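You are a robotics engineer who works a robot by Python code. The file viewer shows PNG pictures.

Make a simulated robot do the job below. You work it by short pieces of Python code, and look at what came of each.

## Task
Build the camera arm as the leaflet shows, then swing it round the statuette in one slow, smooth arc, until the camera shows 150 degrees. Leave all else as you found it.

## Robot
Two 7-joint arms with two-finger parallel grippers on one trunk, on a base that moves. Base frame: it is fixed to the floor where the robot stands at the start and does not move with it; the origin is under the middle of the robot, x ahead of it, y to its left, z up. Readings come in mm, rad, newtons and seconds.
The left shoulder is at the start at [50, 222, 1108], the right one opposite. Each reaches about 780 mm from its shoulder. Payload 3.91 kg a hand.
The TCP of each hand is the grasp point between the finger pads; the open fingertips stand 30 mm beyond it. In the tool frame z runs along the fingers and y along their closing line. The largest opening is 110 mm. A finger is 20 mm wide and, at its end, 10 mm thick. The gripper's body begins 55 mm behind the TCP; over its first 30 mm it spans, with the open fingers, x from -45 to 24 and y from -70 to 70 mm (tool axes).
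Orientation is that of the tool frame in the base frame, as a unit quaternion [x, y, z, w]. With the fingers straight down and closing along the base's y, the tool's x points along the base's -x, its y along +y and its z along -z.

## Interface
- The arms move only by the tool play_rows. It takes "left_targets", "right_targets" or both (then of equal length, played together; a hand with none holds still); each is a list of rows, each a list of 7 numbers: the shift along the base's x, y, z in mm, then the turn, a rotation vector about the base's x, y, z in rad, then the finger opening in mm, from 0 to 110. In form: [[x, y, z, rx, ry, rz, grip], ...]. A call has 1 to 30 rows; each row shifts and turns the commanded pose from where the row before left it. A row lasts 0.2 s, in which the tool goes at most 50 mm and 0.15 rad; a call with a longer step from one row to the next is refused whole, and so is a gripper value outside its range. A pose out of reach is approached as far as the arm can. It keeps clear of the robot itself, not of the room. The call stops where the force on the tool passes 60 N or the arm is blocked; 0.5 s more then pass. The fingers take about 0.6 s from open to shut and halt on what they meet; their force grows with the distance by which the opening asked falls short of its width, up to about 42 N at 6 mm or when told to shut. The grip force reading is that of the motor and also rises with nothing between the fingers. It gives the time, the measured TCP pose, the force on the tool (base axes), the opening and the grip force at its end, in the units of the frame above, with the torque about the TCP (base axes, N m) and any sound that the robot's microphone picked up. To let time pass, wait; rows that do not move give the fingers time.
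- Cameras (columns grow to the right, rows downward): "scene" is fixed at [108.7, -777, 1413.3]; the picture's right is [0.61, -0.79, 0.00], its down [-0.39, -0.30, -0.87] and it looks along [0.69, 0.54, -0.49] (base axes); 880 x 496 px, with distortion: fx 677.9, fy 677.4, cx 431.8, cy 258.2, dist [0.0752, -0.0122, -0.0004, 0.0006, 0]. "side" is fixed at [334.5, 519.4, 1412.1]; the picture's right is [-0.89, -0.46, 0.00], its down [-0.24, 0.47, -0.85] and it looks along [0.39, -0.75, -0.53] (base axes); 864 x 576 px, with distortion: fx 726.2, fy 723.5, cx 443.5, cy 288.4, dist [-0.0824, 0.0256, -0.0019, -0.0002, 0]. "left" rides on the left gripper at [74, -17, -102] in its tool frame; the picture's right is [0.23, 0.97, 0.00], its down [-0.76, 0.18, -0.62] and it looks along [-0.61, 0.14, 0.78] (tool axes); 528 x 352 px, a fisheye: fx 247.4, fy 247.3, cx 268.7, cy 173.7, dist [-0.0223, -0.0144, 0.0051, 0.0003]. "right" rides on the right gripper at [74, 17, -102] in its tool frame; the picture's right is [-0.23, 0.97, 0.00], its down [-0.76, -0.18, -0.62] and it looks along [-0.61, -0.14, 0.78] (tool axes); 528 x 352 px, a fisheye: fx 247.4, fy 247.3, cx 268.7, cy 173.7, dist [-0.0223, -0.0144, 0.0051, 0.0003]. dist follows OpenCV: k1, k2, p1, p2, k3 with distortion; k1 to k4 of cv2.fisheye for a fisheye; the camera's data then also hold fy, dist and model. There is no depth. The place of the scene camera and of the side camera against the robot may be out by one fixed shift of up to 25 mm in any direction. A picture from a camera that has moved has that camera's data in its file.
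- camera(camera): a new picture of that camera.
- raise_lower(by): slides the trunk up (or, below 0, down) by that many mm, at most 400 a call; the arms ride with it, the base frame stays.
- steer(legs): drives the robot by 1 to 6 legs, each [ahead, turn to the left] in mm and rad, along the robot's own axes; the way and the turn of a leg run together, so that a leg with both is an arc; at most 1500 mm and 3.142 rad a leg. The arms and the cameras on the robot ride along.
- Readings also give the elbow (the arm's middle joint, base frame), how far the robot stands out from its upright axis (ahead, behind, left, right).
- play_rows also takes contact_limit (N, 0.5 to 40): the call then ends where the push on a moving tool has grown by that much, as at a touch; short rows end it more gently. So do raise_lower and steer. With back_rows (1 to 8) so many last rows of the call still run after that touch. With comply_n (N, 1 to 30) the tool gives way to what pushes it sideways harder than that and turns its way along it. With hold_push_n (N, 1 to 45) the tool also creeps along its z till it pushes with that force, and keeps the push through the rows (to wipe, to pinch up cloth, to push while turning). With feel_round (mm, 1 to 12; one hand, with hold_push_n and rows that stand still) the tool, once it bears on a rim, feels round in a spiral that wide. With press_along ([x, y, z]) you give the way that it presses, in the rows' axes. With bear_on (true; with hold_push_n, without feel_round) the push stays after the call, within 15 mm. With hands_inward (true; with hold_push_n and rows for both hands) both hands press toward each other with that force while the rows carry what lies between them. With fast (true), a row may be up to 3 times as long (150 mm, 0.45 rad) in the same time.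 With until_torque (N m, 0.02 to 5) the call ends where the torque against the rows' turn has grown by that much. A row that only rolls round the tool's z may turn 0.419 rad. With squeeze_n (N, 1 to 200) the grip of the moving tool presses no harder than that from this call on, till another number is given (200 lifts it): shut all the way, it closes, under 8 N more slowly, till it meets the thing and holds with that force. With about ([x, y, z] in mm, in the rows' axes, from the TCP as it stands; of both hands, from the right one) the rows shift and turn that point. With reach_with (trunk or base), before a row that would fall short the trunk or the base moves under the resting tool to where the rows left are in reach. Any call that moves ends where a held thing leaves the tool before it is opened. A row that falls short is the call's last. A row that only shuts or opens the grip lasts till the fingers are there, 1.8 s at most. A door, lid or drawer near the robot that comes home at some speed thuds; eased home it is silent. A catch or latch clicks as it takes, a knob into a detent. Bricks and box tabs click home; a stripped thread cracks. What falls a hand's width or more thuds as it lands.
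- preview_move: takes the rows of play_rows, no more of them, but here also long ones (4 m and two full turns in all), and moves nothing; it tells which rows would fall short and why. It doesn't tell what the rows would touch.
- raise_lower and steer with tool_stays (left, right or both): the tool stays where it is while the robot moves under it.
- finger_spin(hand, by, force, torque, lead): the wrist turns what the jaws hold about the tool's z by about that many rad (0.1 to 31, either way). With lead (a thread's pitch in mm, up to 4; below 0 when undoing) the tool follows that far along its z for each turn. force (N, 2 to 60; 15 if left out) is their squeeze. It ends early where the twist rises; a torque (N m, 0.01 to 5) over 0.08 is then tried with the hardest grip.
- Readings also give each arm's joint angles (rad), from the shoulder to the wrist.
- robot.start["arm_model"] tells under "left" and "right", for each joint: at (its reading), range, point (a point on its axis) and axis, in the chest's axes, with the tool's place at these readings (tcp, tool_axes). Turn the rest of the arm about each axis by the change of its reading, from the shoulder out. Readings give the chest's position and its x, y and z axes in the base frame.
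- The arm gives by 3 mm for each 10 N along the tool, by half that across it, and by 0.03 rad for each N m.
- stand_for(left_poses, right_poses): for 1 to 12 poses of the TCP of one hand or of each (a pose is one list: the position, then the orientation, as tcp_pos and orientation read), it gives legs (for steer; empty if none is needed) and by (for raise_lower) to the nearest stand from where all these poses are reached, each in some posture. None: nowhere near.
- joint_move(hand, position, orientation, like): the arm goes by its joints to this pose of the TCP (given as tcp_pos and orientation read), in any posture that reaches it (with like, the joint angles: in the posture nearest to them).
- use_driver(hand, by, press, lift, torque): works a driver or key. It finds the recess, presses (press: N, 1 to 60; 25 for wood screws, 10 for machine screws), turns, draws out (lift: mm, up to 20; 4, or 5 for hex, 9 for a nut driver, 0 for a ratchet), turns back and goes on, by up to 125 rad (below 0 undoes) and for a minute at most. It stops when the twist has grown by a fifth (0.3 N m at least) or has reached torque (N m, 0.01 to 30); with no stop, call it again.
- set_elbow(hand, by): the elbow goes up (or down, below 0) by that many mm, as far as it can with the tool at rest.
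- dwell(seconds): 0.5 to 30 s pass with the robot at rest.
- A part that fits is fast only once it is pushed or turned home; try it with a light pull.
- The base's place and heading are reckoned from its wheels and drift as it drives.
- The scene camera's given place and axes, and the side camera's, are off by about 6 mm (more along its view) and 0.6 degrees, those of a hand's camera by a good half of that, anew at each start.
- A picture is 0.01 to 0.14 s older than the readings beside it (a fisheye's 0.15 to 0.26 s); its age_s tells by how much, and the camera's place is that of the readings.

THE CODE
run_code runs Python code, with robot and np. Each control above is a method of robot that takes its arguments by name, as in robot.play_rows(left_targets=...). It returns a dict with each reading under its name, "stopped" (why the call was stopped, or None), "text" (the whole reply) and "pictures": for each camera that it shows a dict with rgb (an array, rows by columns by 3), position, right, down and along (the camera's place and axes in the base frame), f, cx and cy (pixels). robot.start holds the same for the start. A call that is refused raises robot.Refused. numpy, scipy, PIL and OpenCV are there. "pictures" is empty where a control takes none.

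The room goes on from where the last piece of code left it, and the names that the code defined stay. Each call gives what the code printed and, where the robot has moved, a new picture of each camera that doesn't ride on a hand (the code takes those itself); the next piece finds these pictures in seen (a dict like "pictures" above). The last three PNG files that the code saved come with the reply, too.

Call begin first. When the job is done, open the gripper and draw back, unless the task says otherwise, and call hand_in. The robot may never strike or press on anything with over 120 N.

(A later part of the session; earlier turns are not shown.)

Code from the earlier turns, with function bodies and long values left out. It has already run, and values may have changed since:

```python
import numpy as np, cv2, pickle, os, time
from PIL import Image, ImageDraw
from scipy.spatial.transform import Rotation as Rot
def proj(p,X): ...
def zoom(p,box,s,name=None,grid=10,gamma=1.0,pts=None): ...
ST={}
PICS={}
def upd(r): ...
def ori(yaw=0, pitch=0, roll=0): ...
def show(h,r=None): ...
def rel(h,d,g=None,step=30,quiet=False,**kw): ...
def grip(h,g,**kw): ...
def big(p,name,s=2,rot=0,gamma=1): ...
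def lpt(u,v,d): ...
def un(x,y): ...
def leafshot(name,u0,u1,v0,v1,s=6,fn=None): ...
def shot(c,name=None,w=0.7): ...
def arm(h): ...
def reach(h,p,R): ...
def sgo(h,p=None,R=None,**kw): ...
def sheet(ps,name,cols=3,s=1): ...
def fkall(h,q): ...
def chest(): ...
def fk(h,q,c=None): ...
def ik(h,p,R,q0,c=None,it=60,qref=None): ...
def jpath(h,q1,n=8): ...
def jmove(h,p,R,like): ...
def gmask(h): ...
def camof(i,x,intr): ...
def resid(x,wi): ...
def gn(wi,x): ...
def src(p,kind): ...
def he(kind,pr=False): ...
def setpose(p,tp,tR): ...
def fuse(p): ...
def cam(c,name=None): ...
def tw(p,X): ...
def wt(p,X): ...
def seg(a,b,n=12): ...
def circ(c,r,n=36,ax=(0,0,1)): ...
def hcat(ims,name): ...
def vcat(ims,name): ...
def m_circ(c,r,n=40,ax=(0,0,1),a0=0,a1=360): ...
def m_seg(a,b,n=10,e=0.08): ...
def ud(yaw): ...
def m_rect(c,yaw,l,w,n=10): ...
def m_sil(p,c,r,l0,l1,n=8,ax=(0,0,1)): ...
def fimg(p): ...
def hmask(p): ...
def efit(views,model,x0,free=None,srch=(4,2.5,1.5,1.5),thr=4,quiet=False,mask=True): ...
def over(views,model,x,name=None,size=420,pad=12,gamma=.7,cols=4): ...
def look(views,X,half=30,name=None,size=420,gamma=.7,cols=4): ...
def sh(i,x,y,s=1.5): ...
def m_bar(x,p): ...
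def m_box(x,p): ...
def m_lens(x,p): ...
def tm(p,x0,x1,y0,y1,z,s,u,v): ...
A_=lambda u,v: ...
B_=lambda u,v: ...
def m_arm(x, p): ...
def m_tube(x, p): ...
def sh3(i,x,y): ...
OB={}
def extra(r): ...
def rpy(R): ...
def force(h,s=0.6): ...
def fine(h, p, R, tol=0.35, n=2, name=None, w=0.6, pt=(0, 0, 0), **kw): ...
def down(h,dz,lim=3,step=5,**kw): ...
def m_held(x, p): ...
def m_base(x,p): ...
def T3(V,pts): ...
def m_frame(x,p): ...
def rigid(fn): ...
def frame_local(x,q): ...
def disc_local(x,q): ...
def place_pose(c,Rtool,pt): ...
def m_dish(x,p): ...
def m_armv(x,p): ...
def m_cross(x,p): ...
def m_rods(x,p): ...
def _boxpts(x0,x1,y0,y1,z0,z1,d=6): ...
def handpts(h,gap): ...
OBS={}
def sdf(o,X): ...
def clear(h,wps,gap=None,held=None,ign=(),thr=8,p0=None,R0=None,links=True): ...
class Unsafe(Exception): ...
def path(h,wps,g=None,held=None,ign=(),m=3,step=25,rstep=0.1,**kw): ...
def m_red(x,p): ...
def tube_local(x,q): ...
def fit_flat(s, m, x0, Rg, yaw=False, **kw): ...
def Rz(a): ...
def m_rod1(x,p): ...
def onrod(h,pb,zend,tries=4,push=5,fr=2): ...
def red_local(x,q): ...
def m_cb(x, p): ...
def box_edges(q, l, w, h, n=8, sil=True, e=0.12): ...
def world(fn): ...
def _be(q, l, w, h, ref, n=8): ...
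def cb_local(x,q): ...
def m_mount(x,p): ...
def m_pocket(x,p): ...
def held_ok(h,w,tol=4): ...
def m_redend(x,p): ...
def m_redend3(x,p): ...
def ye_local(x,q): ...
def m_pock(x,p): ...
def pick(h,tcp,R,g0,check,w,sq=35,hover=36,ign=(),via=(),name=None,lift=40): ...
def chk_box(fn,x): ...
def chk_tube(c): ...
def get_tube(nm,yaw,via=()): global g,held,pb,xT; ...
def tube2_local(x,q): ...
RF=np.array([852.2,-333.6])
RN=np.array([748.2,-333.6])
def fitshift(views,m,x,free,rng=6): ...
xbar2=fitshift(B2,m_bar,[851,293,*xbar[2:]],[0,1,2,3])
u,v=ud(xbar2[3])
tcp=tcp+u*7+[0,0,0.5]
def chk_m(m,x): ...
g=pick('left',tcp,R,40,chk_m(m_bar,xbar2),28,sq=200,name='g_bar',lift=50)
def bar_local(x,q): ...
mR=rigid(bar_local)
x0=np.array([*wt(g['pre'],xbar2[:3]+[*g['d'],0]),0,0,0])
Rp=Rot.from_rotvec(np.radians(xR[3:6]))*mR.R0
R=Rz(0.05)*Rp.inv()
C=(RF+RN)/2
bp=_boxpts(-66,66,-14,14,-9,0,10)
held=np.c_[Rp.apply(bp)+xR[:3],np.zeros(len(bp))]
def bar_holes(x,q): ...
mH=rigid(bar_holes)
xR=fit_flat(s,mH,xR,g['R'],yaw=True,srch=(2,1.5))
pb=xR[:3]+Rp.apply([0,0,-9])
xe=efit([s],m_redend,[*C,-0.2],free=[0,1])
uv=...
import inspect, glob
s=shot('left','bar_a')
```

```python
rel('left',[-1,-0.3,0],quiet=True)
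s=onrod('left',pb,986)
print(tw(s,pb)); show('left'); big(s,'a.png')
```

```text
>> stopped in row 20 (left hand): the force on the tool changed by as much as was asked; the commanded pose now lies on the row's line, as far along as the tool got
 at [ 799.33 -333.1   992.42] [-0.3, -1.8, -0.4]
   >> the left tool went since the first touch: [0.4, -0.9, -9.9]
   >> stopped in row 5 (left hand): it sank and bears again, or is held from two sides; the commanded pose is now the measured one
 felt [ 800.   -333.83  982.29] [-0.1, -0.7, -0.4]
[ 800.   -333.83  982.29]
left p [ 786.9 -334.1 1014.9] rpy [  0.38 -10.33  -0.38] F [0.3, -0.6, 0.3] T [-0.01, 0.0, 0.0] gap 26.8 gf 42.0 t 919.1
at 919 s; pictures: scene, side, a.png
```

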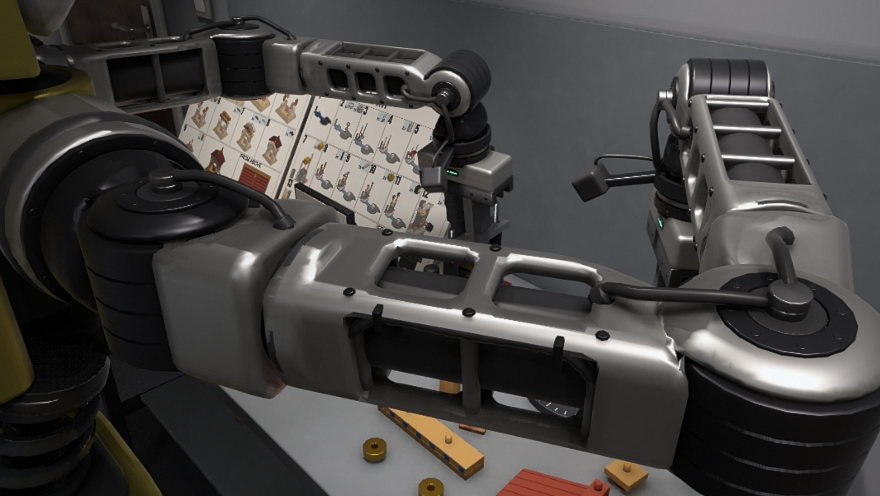

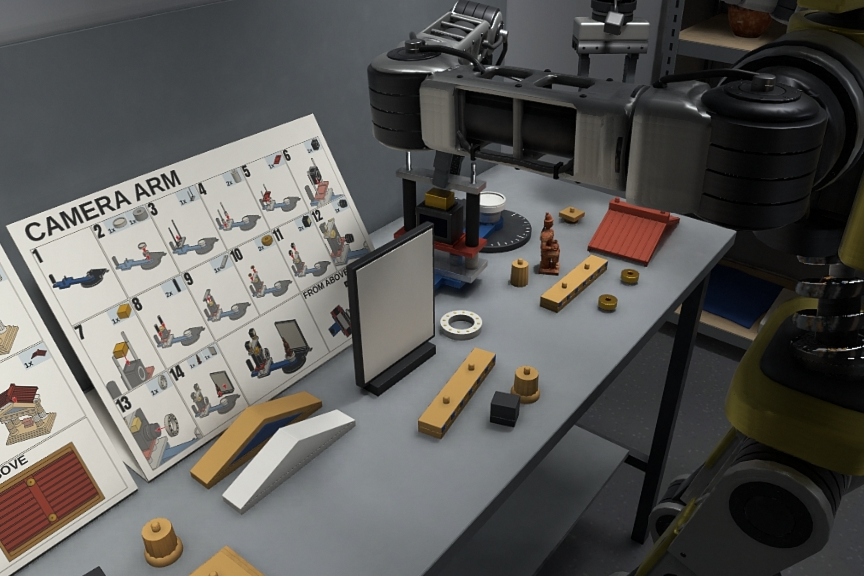

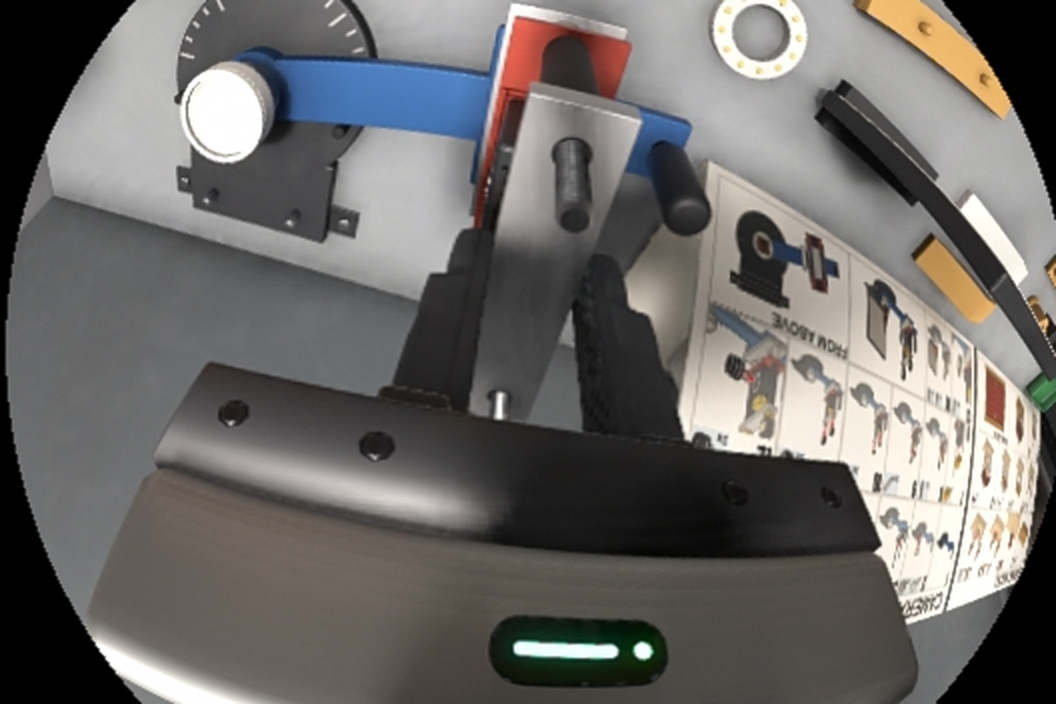

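```python
r=down('left',4,lim=8,step=1); s=shot('left'); print(tw(s,pb),ST['left_wrist_force'],ST['left_torque'])
grip('left',44,squeeze_n=200)
s=shot('left','bar_rel'); print(s['T'])
rel('left',[0,0,60],step=10,contact_limit=6)
s=shot('left','bar_up'); big(s,'a.png')
```

```text
>> stopped in row 4 (left hand): the force on the tool changed by as much as was asked; the commanded pose now lies on the row's line, as far along as the tool got
left p [ 786.8 -334.1 1014.9] rpy [  0.38 -10.33  -0.38] F [-0.4, 0.4, 0.3] T [0.01, -0.01, -0.01] gap 26.8 gf 42.0 t 920.7 STOP stopped in row 4 (left hand): the force on the tool changed by as much as was asked; the commanded pose now lies on the row's line, as far along as the tool got
[ 799.95 -333.83  982.29] [-0.4, 0.8, 0.5] [0.02, -0.02, 0.03]
left p [ 786.7 -334.2 1014.9] rpy [  0.38 -10.33  -0.38] F [0.8, 0.3, 0.0] T [0.0, 0.01, 0.01] gap 43.8 gf 0.1 t 922.0 
[ 785.87 -333.95 1014.68]
left p [ 786.3 -334.4 1074.7] rpy [  0.38 -10.33  -0.38] F [-0.8, -0.6, -0.2] T [-0.02, 0.02, 0.01] gap 43.8 gf 0.0 t 925.4
at 926 s; pictures: scene, side, a.png
```

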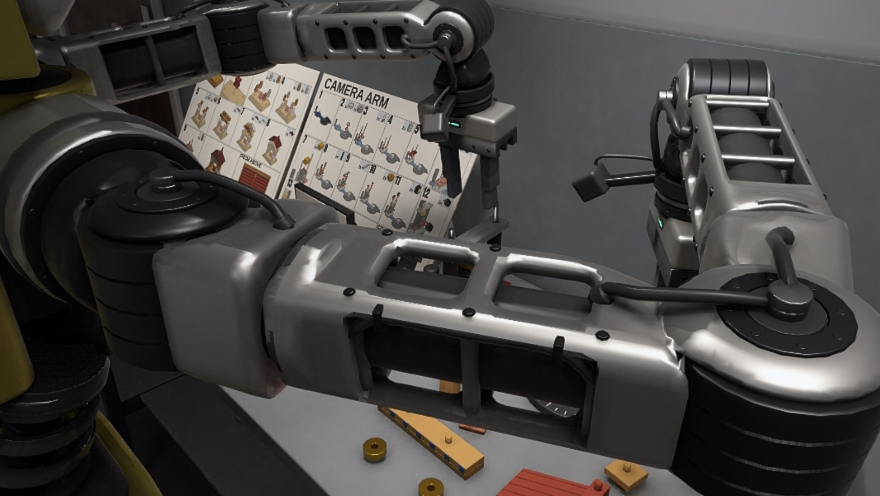

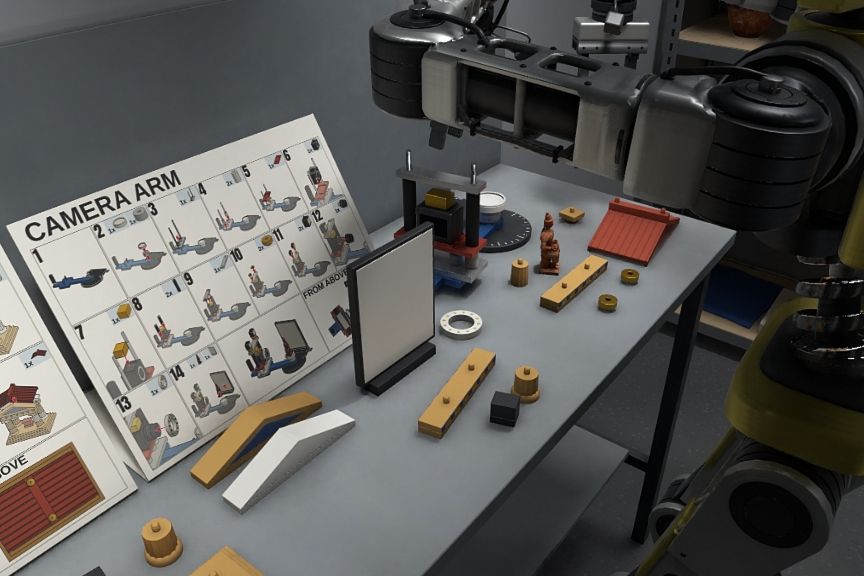

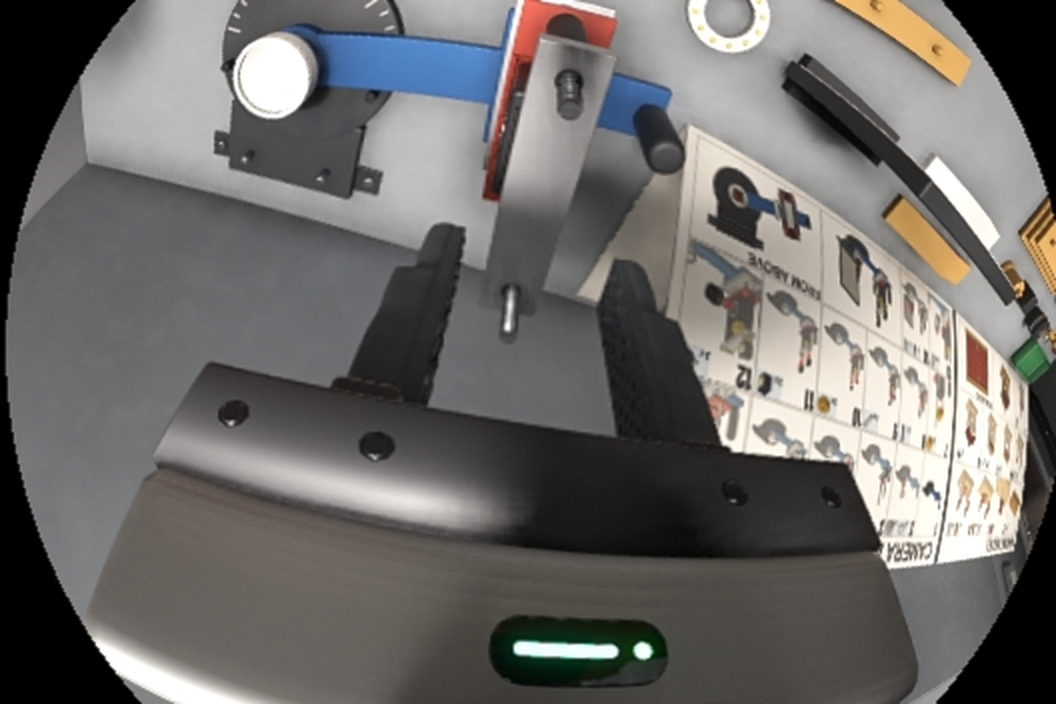

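```python
OBS['bar']=('box',800.2,-333.6,0,132,30,991)
print(list(PICS.keys())); print(sorted(glob.glob('*.png')))
arm('left'); arm('right'); show('right')
print(xR)
```

```text
['l0', 'r0', 'l1', 'r1', 'r2', 'l2', 'r3', 'lf0', 'lf1', 'lf1b', 'lf2', 'lf3', 'lf4', 'lf5', 'lf6', 'body', 'body2', 'cr0', 'cr1', 'cr2', 'cr3', 'cr4', 'cr5', 'cr6', 'cr7', 'cr8', 'cr9', 'cr10', 'cr11', 'cr12', 'cr13', 'cr14', 'cr15', 'cl0', 'cl1', 'cl2', 'cl3', 'cl4', 'cl5', 'cl6', 'cl7', 'cl8', 'cl9', 'cl10', 'cl11', 'cl12', 'cl13', 'cl14', 'cl15', 'sl0', 'sl1', 'sl2', 'sm0', 'sm1', 'sm2', 'sm3', 'sr0', 'sr1', 'sr2', 'w0', 'w1', 'w2', 'w3', 'w4', 'f0', 'f1', 'f2', 'f3', 'f4', 'g_collar', 'h_collar', 'd0', 'd1', 'd2', 'd4', 'g_frame', 'h_frame', 'd5', 'g_dish', 'h_dish', 'k0', 'k1', 'h_frame2', 'k2', 'k3', 'k4', 'k5', 'handview', 'handview2', 's2_0', 's2_1', 's2_2', 'g_sp1', 'stuck1', 'g_sp2', 'g_red', 'thread', 'cb0', 'cb1', 'cb2', 'g_cb', 'cb_over', 'cb3', 'cb4', 'cb5', 'pre1', 'pre2', 'cam_top', 'y0', 'y1', 'y2', 'pre', 'g_ye', 'batt_top', 't2_0', 't2_1', 'g_tube2', 'g_tube1', 'b2_0', 'b2_1', 'b2_2', 'g_bar', 'bar_a', 'bar_rel', 'bar_up']
['a.png', 'b.png', 'c.png', 'left.png', 'right.png']
left q [1.634, 0.122, -1.482, 1.319, -1.712, 1.648, -1.796] elbow [677.2, -59.8, 1230.1] chest [292.0, -237.8, 1209.0] base [295.0, -241.6, -0.166]
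right q [1.567, 1.162, -1.415, 1.791, -1.539, 1.723, -1.639] elbow [395.3, -750.3, 1212.5] chest [292.0, -237.8, 1209.0] base [295.0, -241.6, -0.166]
right p [ 658.9 -639.4 1065.4] rpy [ -0.1   -0.06 -59.43] F [-0.4, -0.8, -0.4] T [0.02, 0.04, -0.01] gap 60.5 gf 0.1 t 926.1 
[-9.64 -0.07 25.53 -0.02  0.   -0.11]
at 926 s; pictures: none, as the robot has not moved
```

```python
ims=[]
for k in ['lf2','lf3','lf4','lf5','lf6','lf1b']:
    p=PICS[k]; ims.append(Image.fromarray(p['rgb']).resize((792,528),Image.LANCZOS))
vcat([hcat(ims[0:2],None),hcat(ims[2:4],None),hcat(ims[4:6],None)],'a.png')
big(PICS['thread'],'b.png')
```

```text
at 926 s; pictures: a.png, b.png
```

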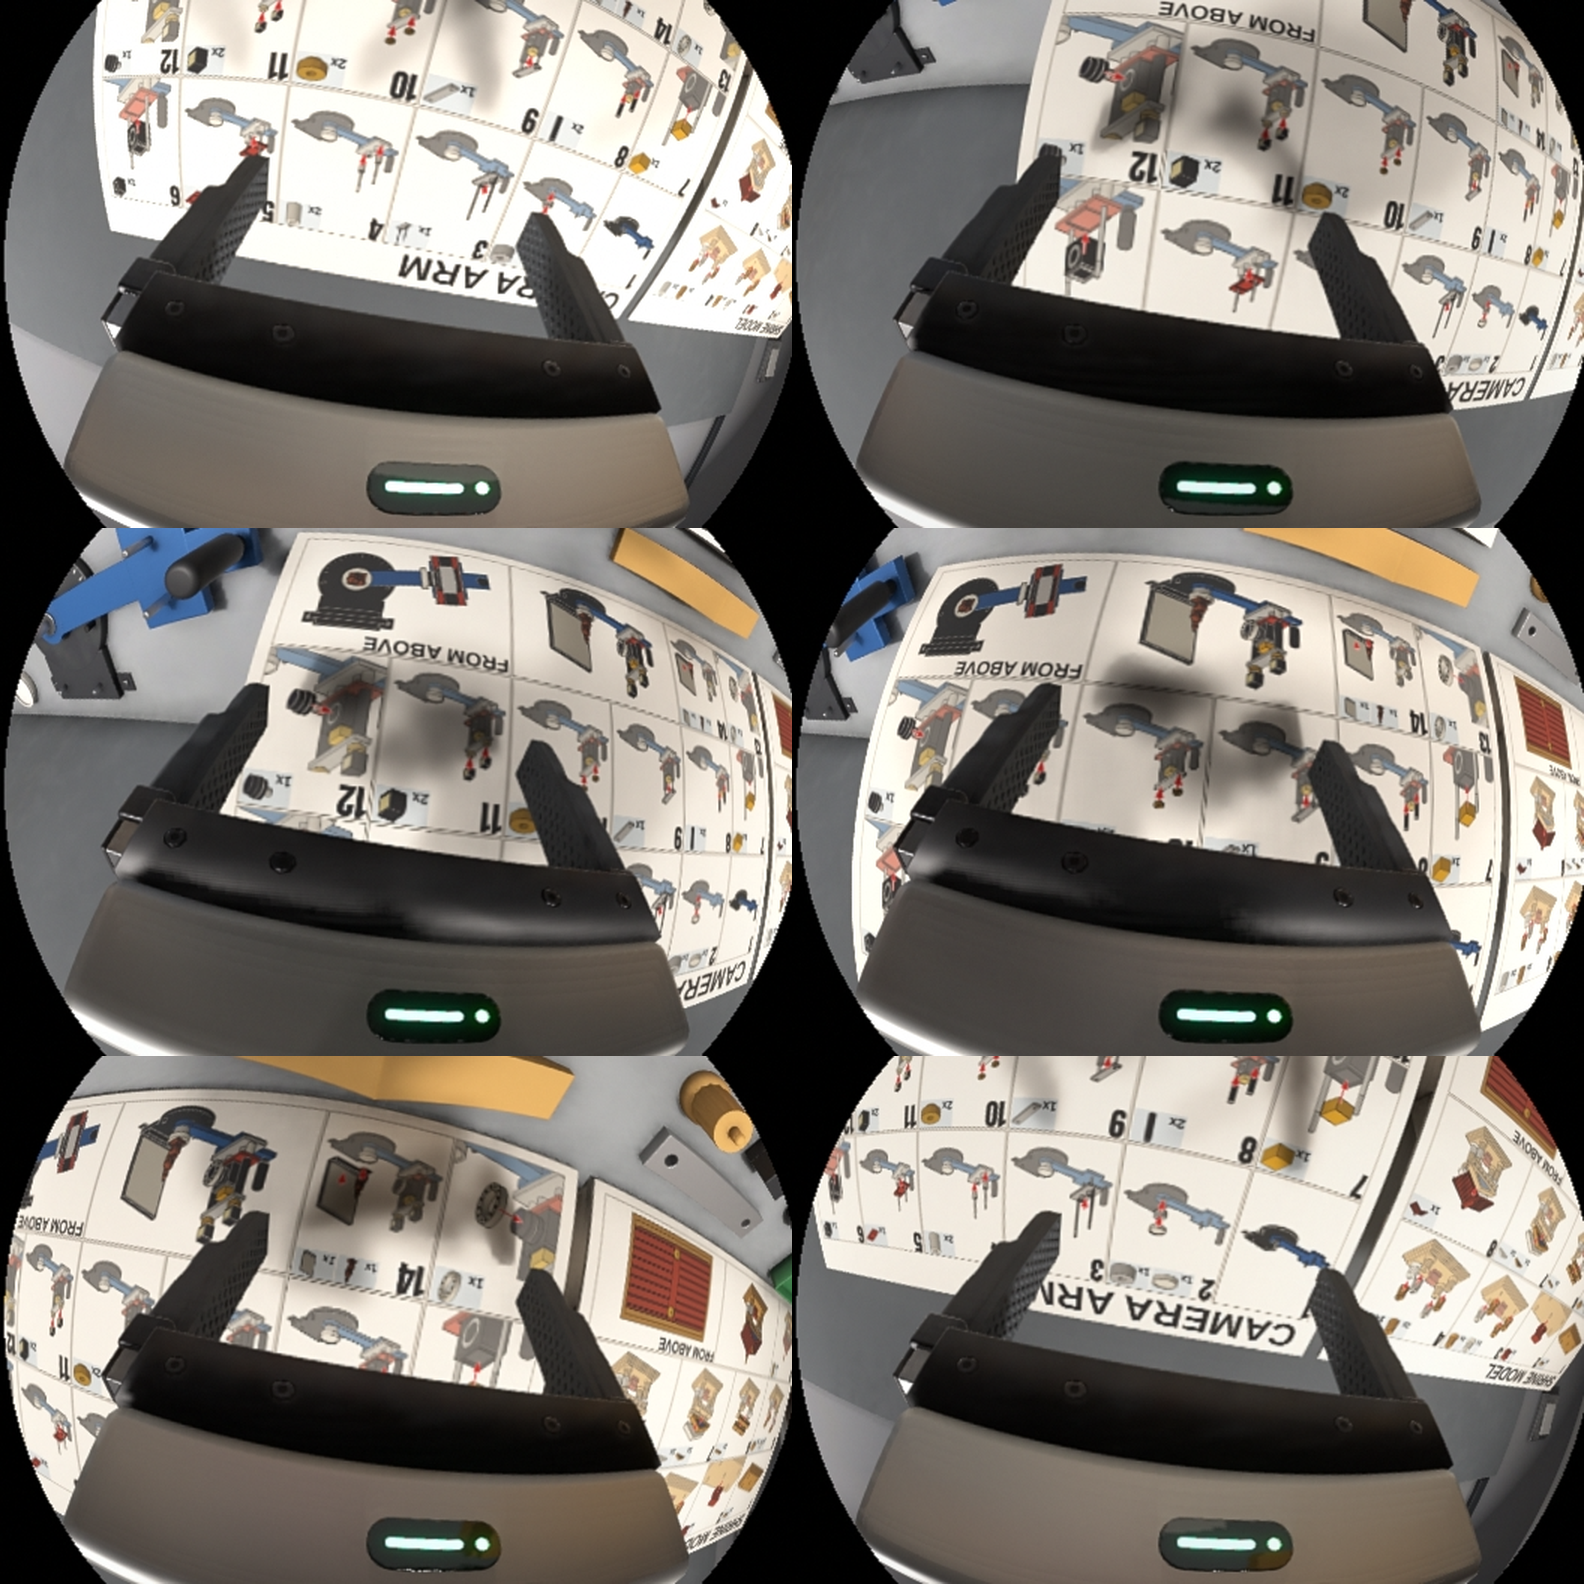

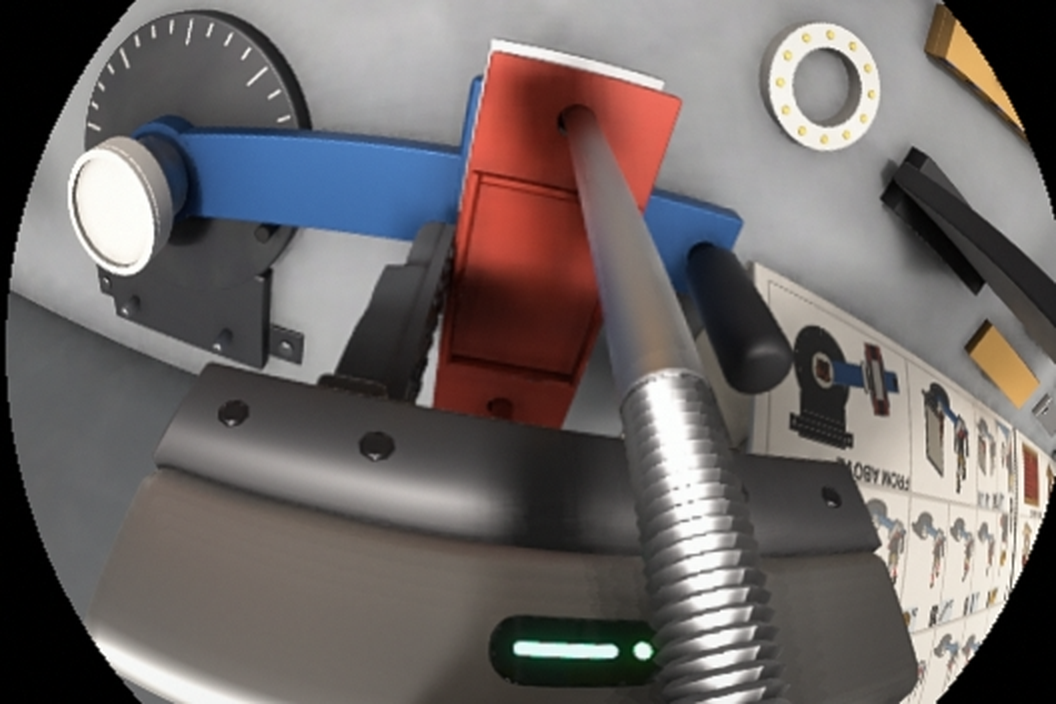

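```python
path('left',[(np.array([740,-250,1110.]),ori(0,5)),(np.array([620,40,1090.]),ori(20,0))],g=60)
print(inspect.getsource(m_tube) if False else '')
c=OB['nut1']
path('right',[(np.array([600,-520,1050.]),ori(-20,0)),(np.array([c[0]+30,c[1],930.]),ori(0,0))],g=50)
n0=shot('right','n1_0')
path('right',[(np.array([c[0]+25,c[1]-5,900.]),ori(-50,0))],g=50)
n1=shot('right','n1_1')
look([n0,n1],c[:3],30,'a.png',size=600); big(n0,'b.png')
```

```text
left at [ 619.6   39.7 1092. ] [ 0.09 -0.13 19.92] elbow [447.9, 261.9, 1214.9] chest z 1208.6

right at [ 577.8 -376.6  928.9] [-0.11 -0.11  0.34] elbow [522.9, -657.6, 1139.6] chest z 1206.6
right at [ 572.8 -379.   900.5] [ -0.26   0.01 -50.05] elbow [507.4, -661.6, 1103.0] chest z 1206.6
at 937 s; pictures: scene, side, a.png, b.png
```

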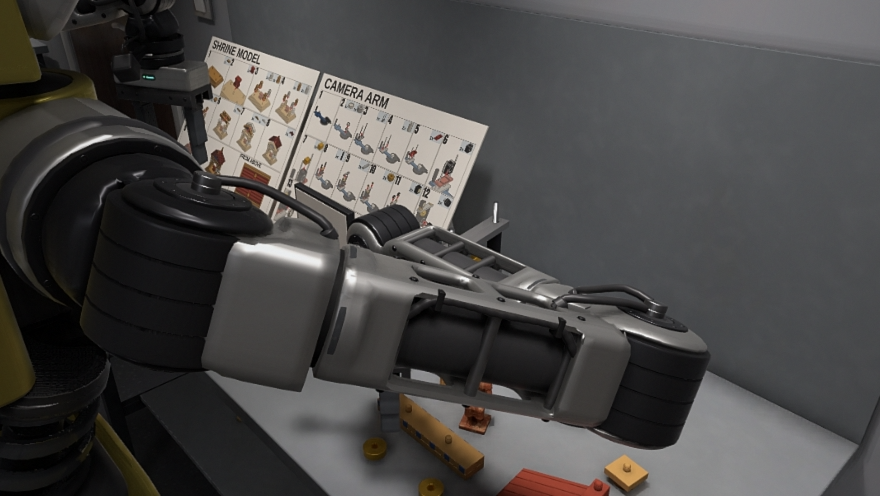

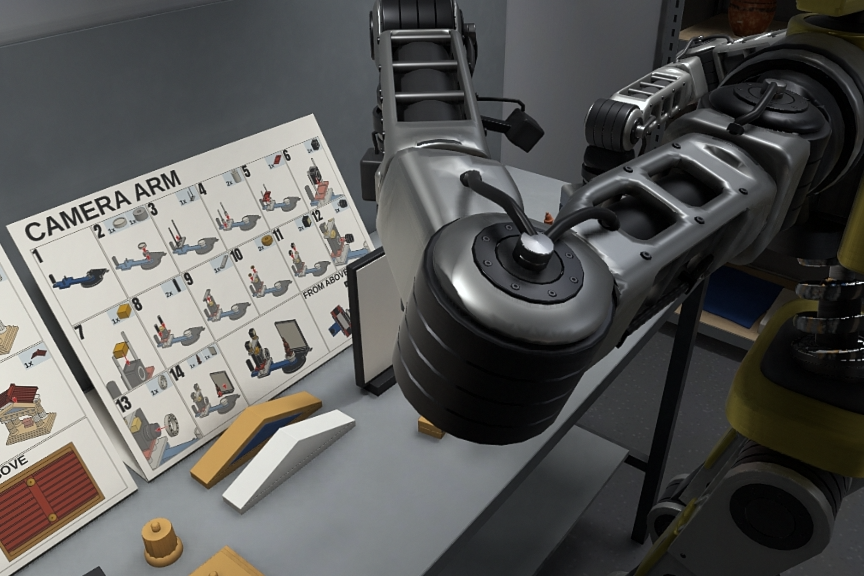

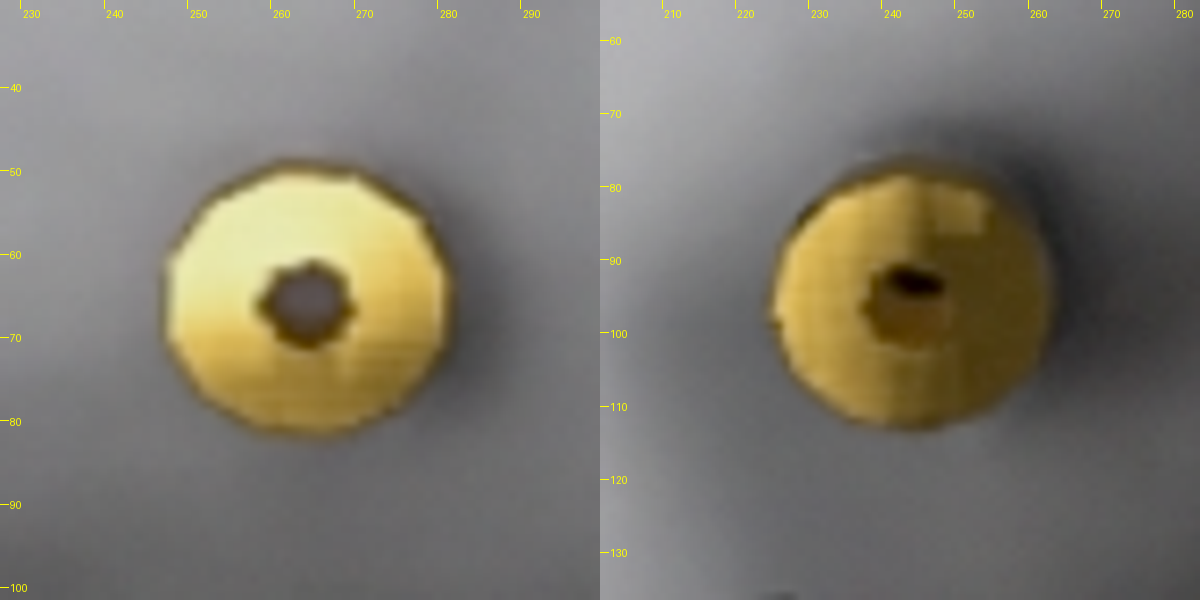

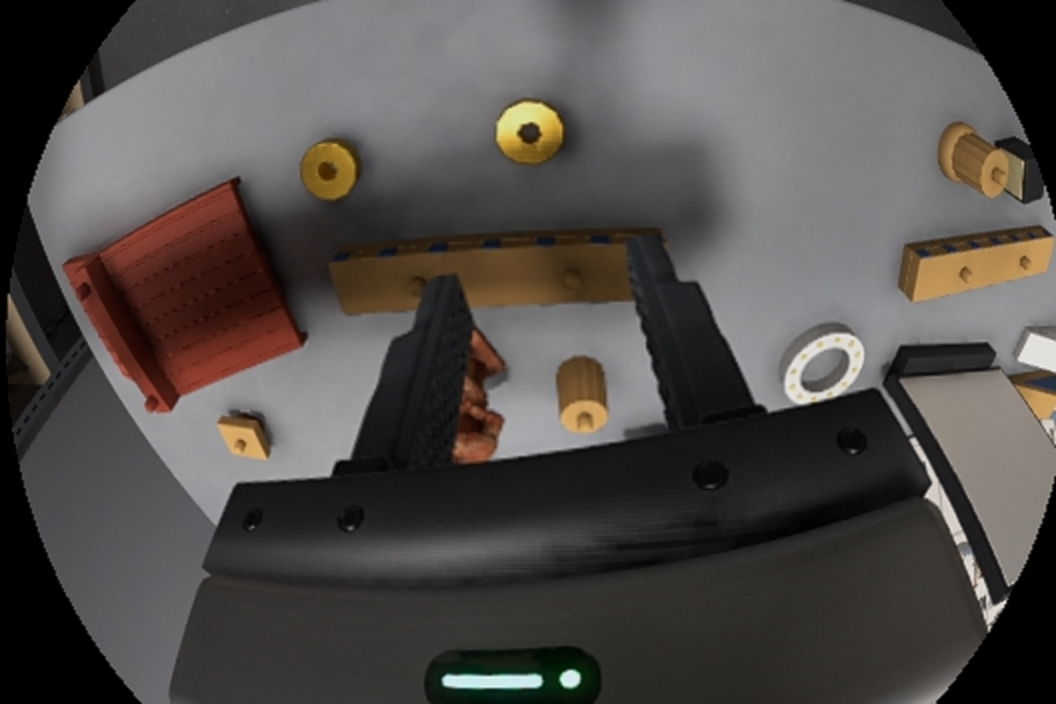

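```python
def m_nut(x,p): return np.r_[m_circ(x[:3],x[3],36),m_circ(x[:3],x[4],14)]
x1=efit([n0,n1],m_nut,OB['nut1'],srch=(3,2,1.5,1.2))
x2=efit([n0,n1],m_nut,OB['nut2'],srch=(3,2,1.5,1.2))
vcat([over([n0,n1],m_nut,x1),over([n0,n1],m_nut,x2)],'a.png')
```

```text
fit [ 547.18 -375.53  834.26   13.09    4.42] n 99 / 100 mad 0.30
fit [ 538.63 -463.15  834.75   13.48    4.4 ] n 62 / 100 mad 0.18
at 937 s; pictures: a.png
```

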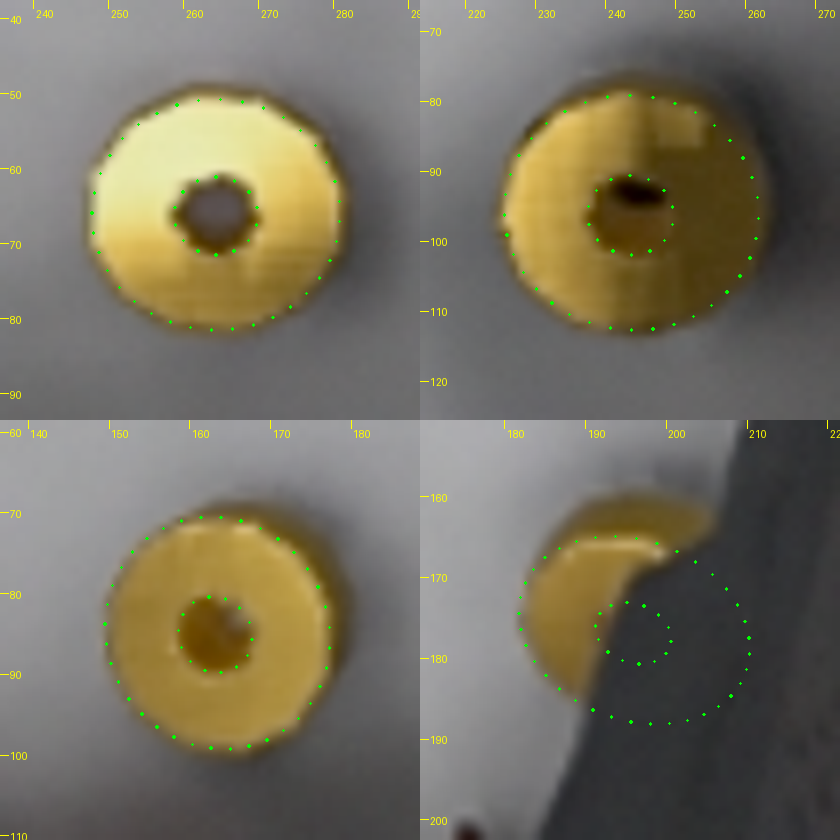

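```python
OB['nut1']=x1; OB['nut2']=x2
def get_nut(nm,yaw,via=()):
    global g,pb,held,xN
    c=OB[nm]; R=ori(yaw,0); tcp=np.array([c[0],c[1],853.2]); OBS.pop(nm,None)
    path('right',list(via)+[(tcp+[0,0,45],R),(tcp+[0,0,22],R)],g=42)
    s=fine('right',tcp+[0,0,18],R,n=2,tol=0.25)
    y=efit([s],m_nut,c,free=[0,1],srch=(4,2.5,1.5)); 
    if np.abs(y-c).max()>2: raise Unsafe('moved')
    s=fine('right',tcp,R,n=2,tol=0.25,contact_limit=4)
    y=efit([s],m_nut,c,free=[0,1],srch=(4,2.5,1.5)); print('in tool before',wt(s,y[:3]))
    if np.abs(y-c).max()>2: raise Unsafe('moved')
    grip('right',0,squeeze_n=30); held_ok('right',27.5)
    g=shot('right','g_'+nm); rel('right',[0,0,25],step=8,quiet=True); held_ok('right',27.5)
    s=shot('right')
    def mh(x,p): return m_nut(np.r_[tw(p,x[:3]),x[3:]],p)
    xN=efit([s],mh,np.r_[wt(g,c[:3]),c[3:5]],free=[0,1],srch=(3,2,1.5)); over([s],mh,xN,'a.png',size=600)
    pb=xN[:3]+[0,0,14.0]; held=np.array([[*(pb-[0,0,7]),14]]); print('nut bottom in tool',pb)
    return s
s=get_nut('nut1',0)
```

```text
right at [ 547.4 -375.1  877.2] [ 0.11  0.23 -0.11] elbow [510.8, -661.5, 1112.7] chest z 1206.6
fine err [-0.04  0.85 -0.57] [-0.37  0.21 -0.32]
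fit [ 546.87 -375.89  834.26   13.09    4.42] n 47 / 50 mad 0.78
fine err [-0.81 -0.15 -0.2 ] [-0.03 -0.13 -0.29]
fit [ 546.65 -375.85  834.26   13.09    4.42] n 46 / 50 mad 0.83
in tool before [ 1.3  -0.47 19.14]
right p [ 547.2 -375.8  853.6] rpy [-0.11  0.23  0.23] F [0.3, 0.0, -1.1] T [-0.01, -0.01, 0.02] gap 26.2 gf 22.3 t 946.9 
fit [ 0.19  0.29 19.19 13.09  4.42] n 38 / 50 mad 0.59
nut bottom in tool [ 0.19  0.29 33.19]
at 949 s; pictures: scene, side, a.png
```

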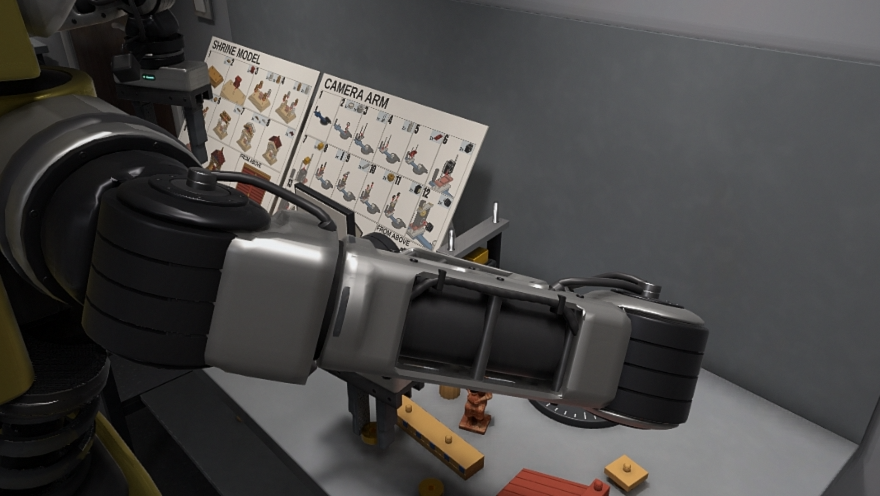

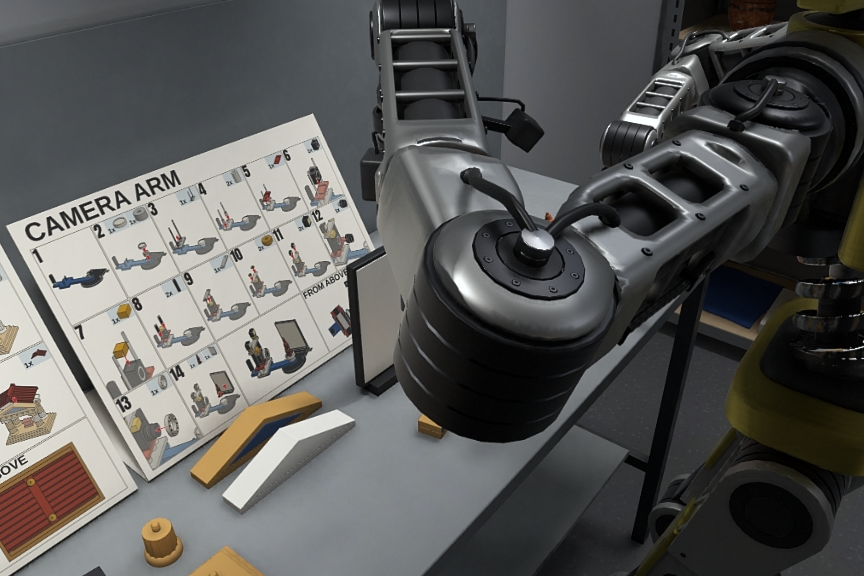

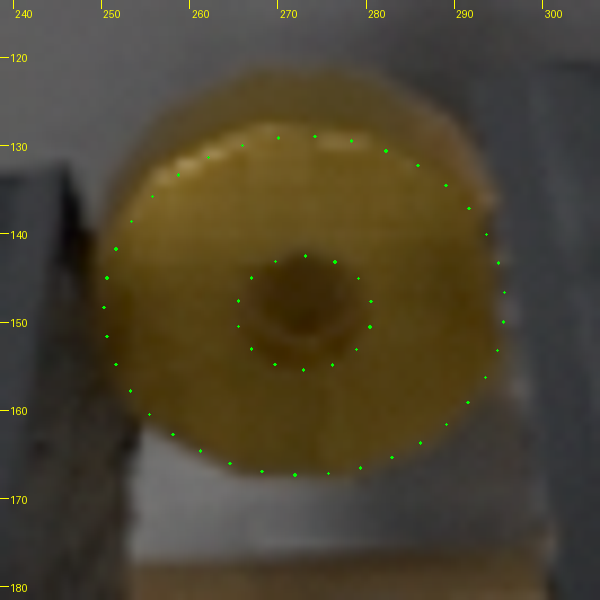

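```python
R=ori(-45,0); RF=np.array([852.2,-333.6]); RN=np.array([748.2,-333.6])
pb=np.array([0.3,0.1,33.2])
T=place_pose([*RF,1034],R,pb); print(T)
path('right',[(np.array([560,-400,1000.]),ori(-10,0)),(np.array([640,-420,1085.]),ori(-30,0)),(np.array([800,-380,1085.]),R),(T+[0,0,10],R)],held=held)
s=fine('right',[*RF,1032],R,pt=pb,name='nutF_h'); arm('right'); big(s,'a.png')
```

```text
[ 852.34 -333.88 1067.2 ]
right at [ 849.  -334.6 1076.9] [  0.24  -0.27 -44.92] elbow [601.9, -482.2, 1231.5] chest z 1206.9
fine err [-0.64 -0.24 -0.5 ] [-0.09 -0.43  0.09]
right q [1.632, -0.066, -1.48, 0.679, -1.595, 1.679, -1.773] elbow [602.0, -474.2, 1225.2] chest [292.4, -238.7, 1206.9] base [295.0, -241.6, -0.166]
at 957 s; pictures: scene, side, a.png
```

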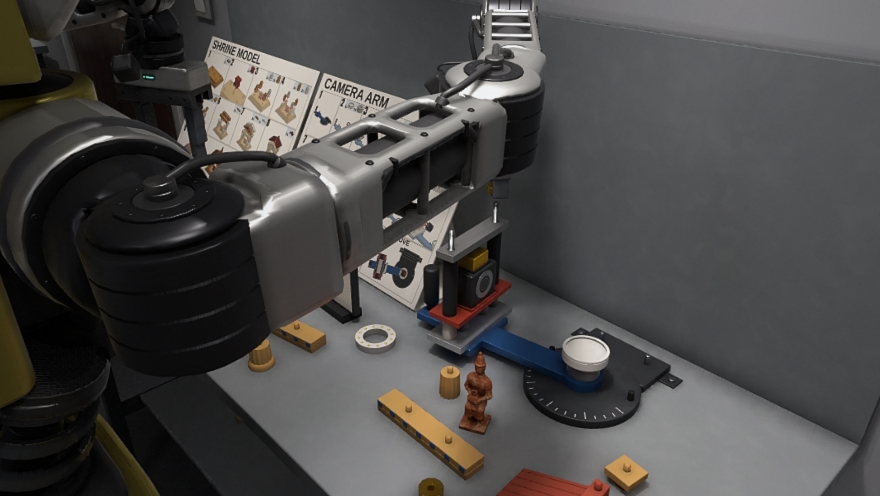

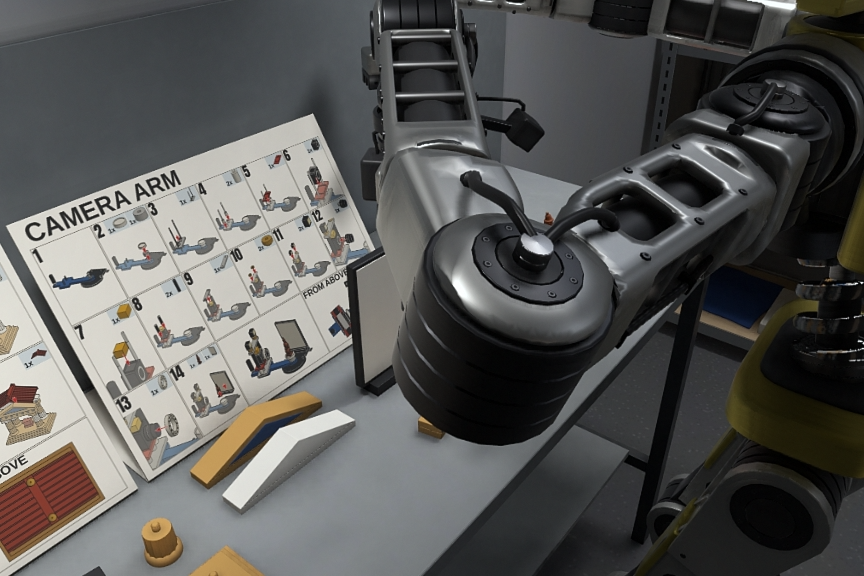

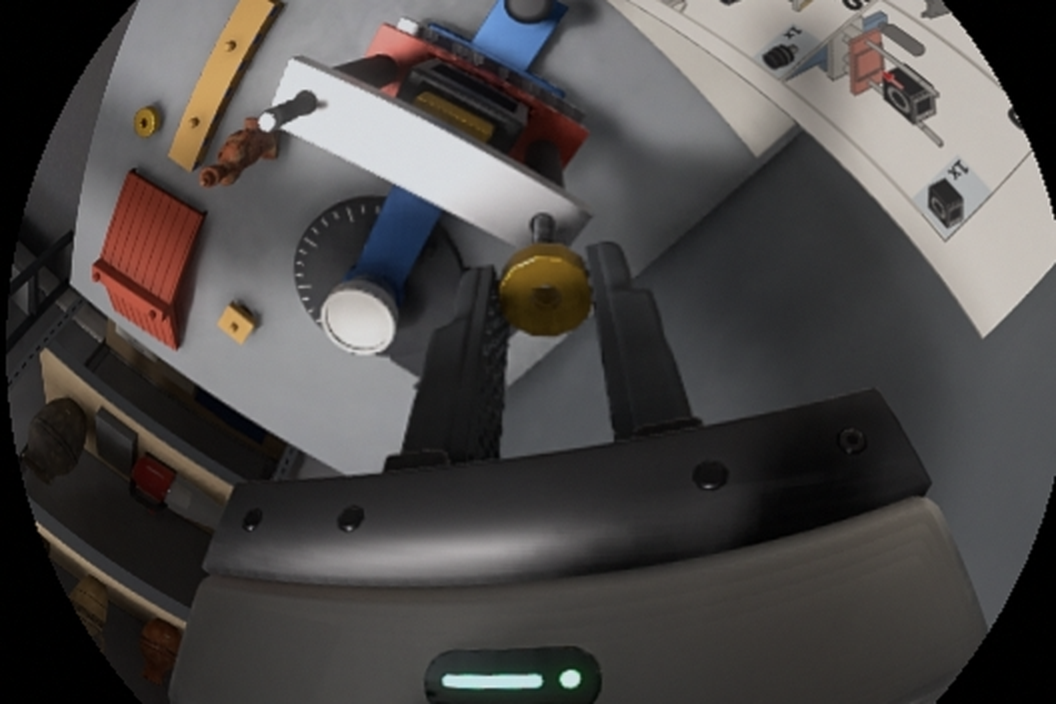

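```python
def m_bar(x,p): # cx,cy,z,yaw,l,w
    return m_rect(x[:3],x[3],x[4],x[5],n=14)
V=[PICS['bar_up'],PICS['nutF_h']]
xB=efit(V,m_bar,[800.2,-333.6,991,0,132,28],srch=(4,3,2,1.5))
xB2=efit(V[1:],m_bar,xB,free=[0,1,3],srch=(3,2,1.5))
def m_rt(x,p): return m_sil(p,[x[0],x[1],993],4,0,26,n=10)
a=efit(V[1:],m_rt,[*RF],srch=(2,1.5)); b=efit(V,m_rt,[*RN],srch=(2,1.5)); c=efit(V,m_rt,[*RF],srch=(2,1.5))
vcat([over(V,m_bar,xB,size=600),over(V,m_rt,np.array(RF),size=600)],'a.png')
```

```text
fit [ 800.07 -334.26  991.59   -0.22  132.41   27.81] n 104 / 112 mad 0.27
fit [ 800.2  -334.35  991.59   -0.14  132.41   27.81] n 52 / 56 mad 0.19
fit [ 854.63 -338.4 ] n 11 / 20 mad 0.46
fit [ 748.11 -333.82] n 40 / 40 mad 0.31
fit [ 852.45 -333.74] n 24 / 40 mad 0.52
at 957 s; pictures: a.png
```

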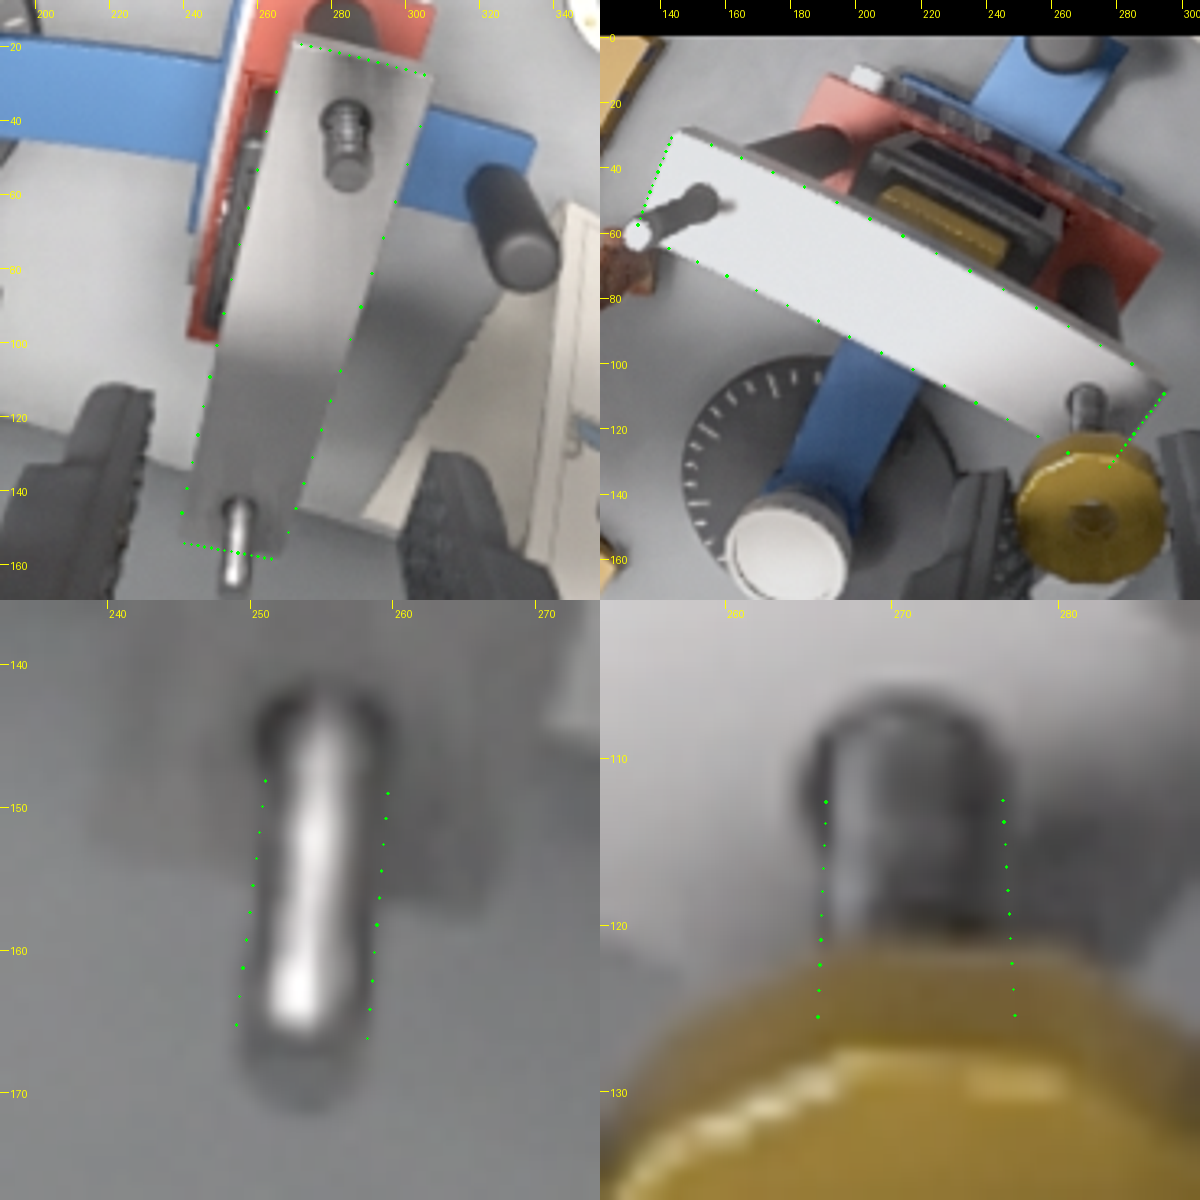

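```python
RF=np.array([852.3,-333.8]); RN=np.array([748.2,-333.8])
s=fine('right',[*RF,1026],R,pt=pb,n=2); print(tw(s,pb))
r=down('right',14,lim=3,step=1); s=shot('right'); print(tw(s,pb),ST['right_wrist_force'],ST['right_torque']); big(s,'a.png')
```

```text
fine err [-0.02  0.63  0.72] [-0.04  0.23  0.04]
[ 852.45 -334.41 1025.28]
right p [ 852.9 -333.9 1045.1] rpy [  0.15  -0.06 -45.18] F [-2.2, 0.0, 0.4] T [0.04, 0.03, 0.01] gap 26.1 gf 25.2 t 962.7 
[ 853.31 -333.95 1011.92] [-1.2, -0.2, 0.4] [0.01, 0.02, 0.0]
at 963 s; pictures: scene, side, a.png
```

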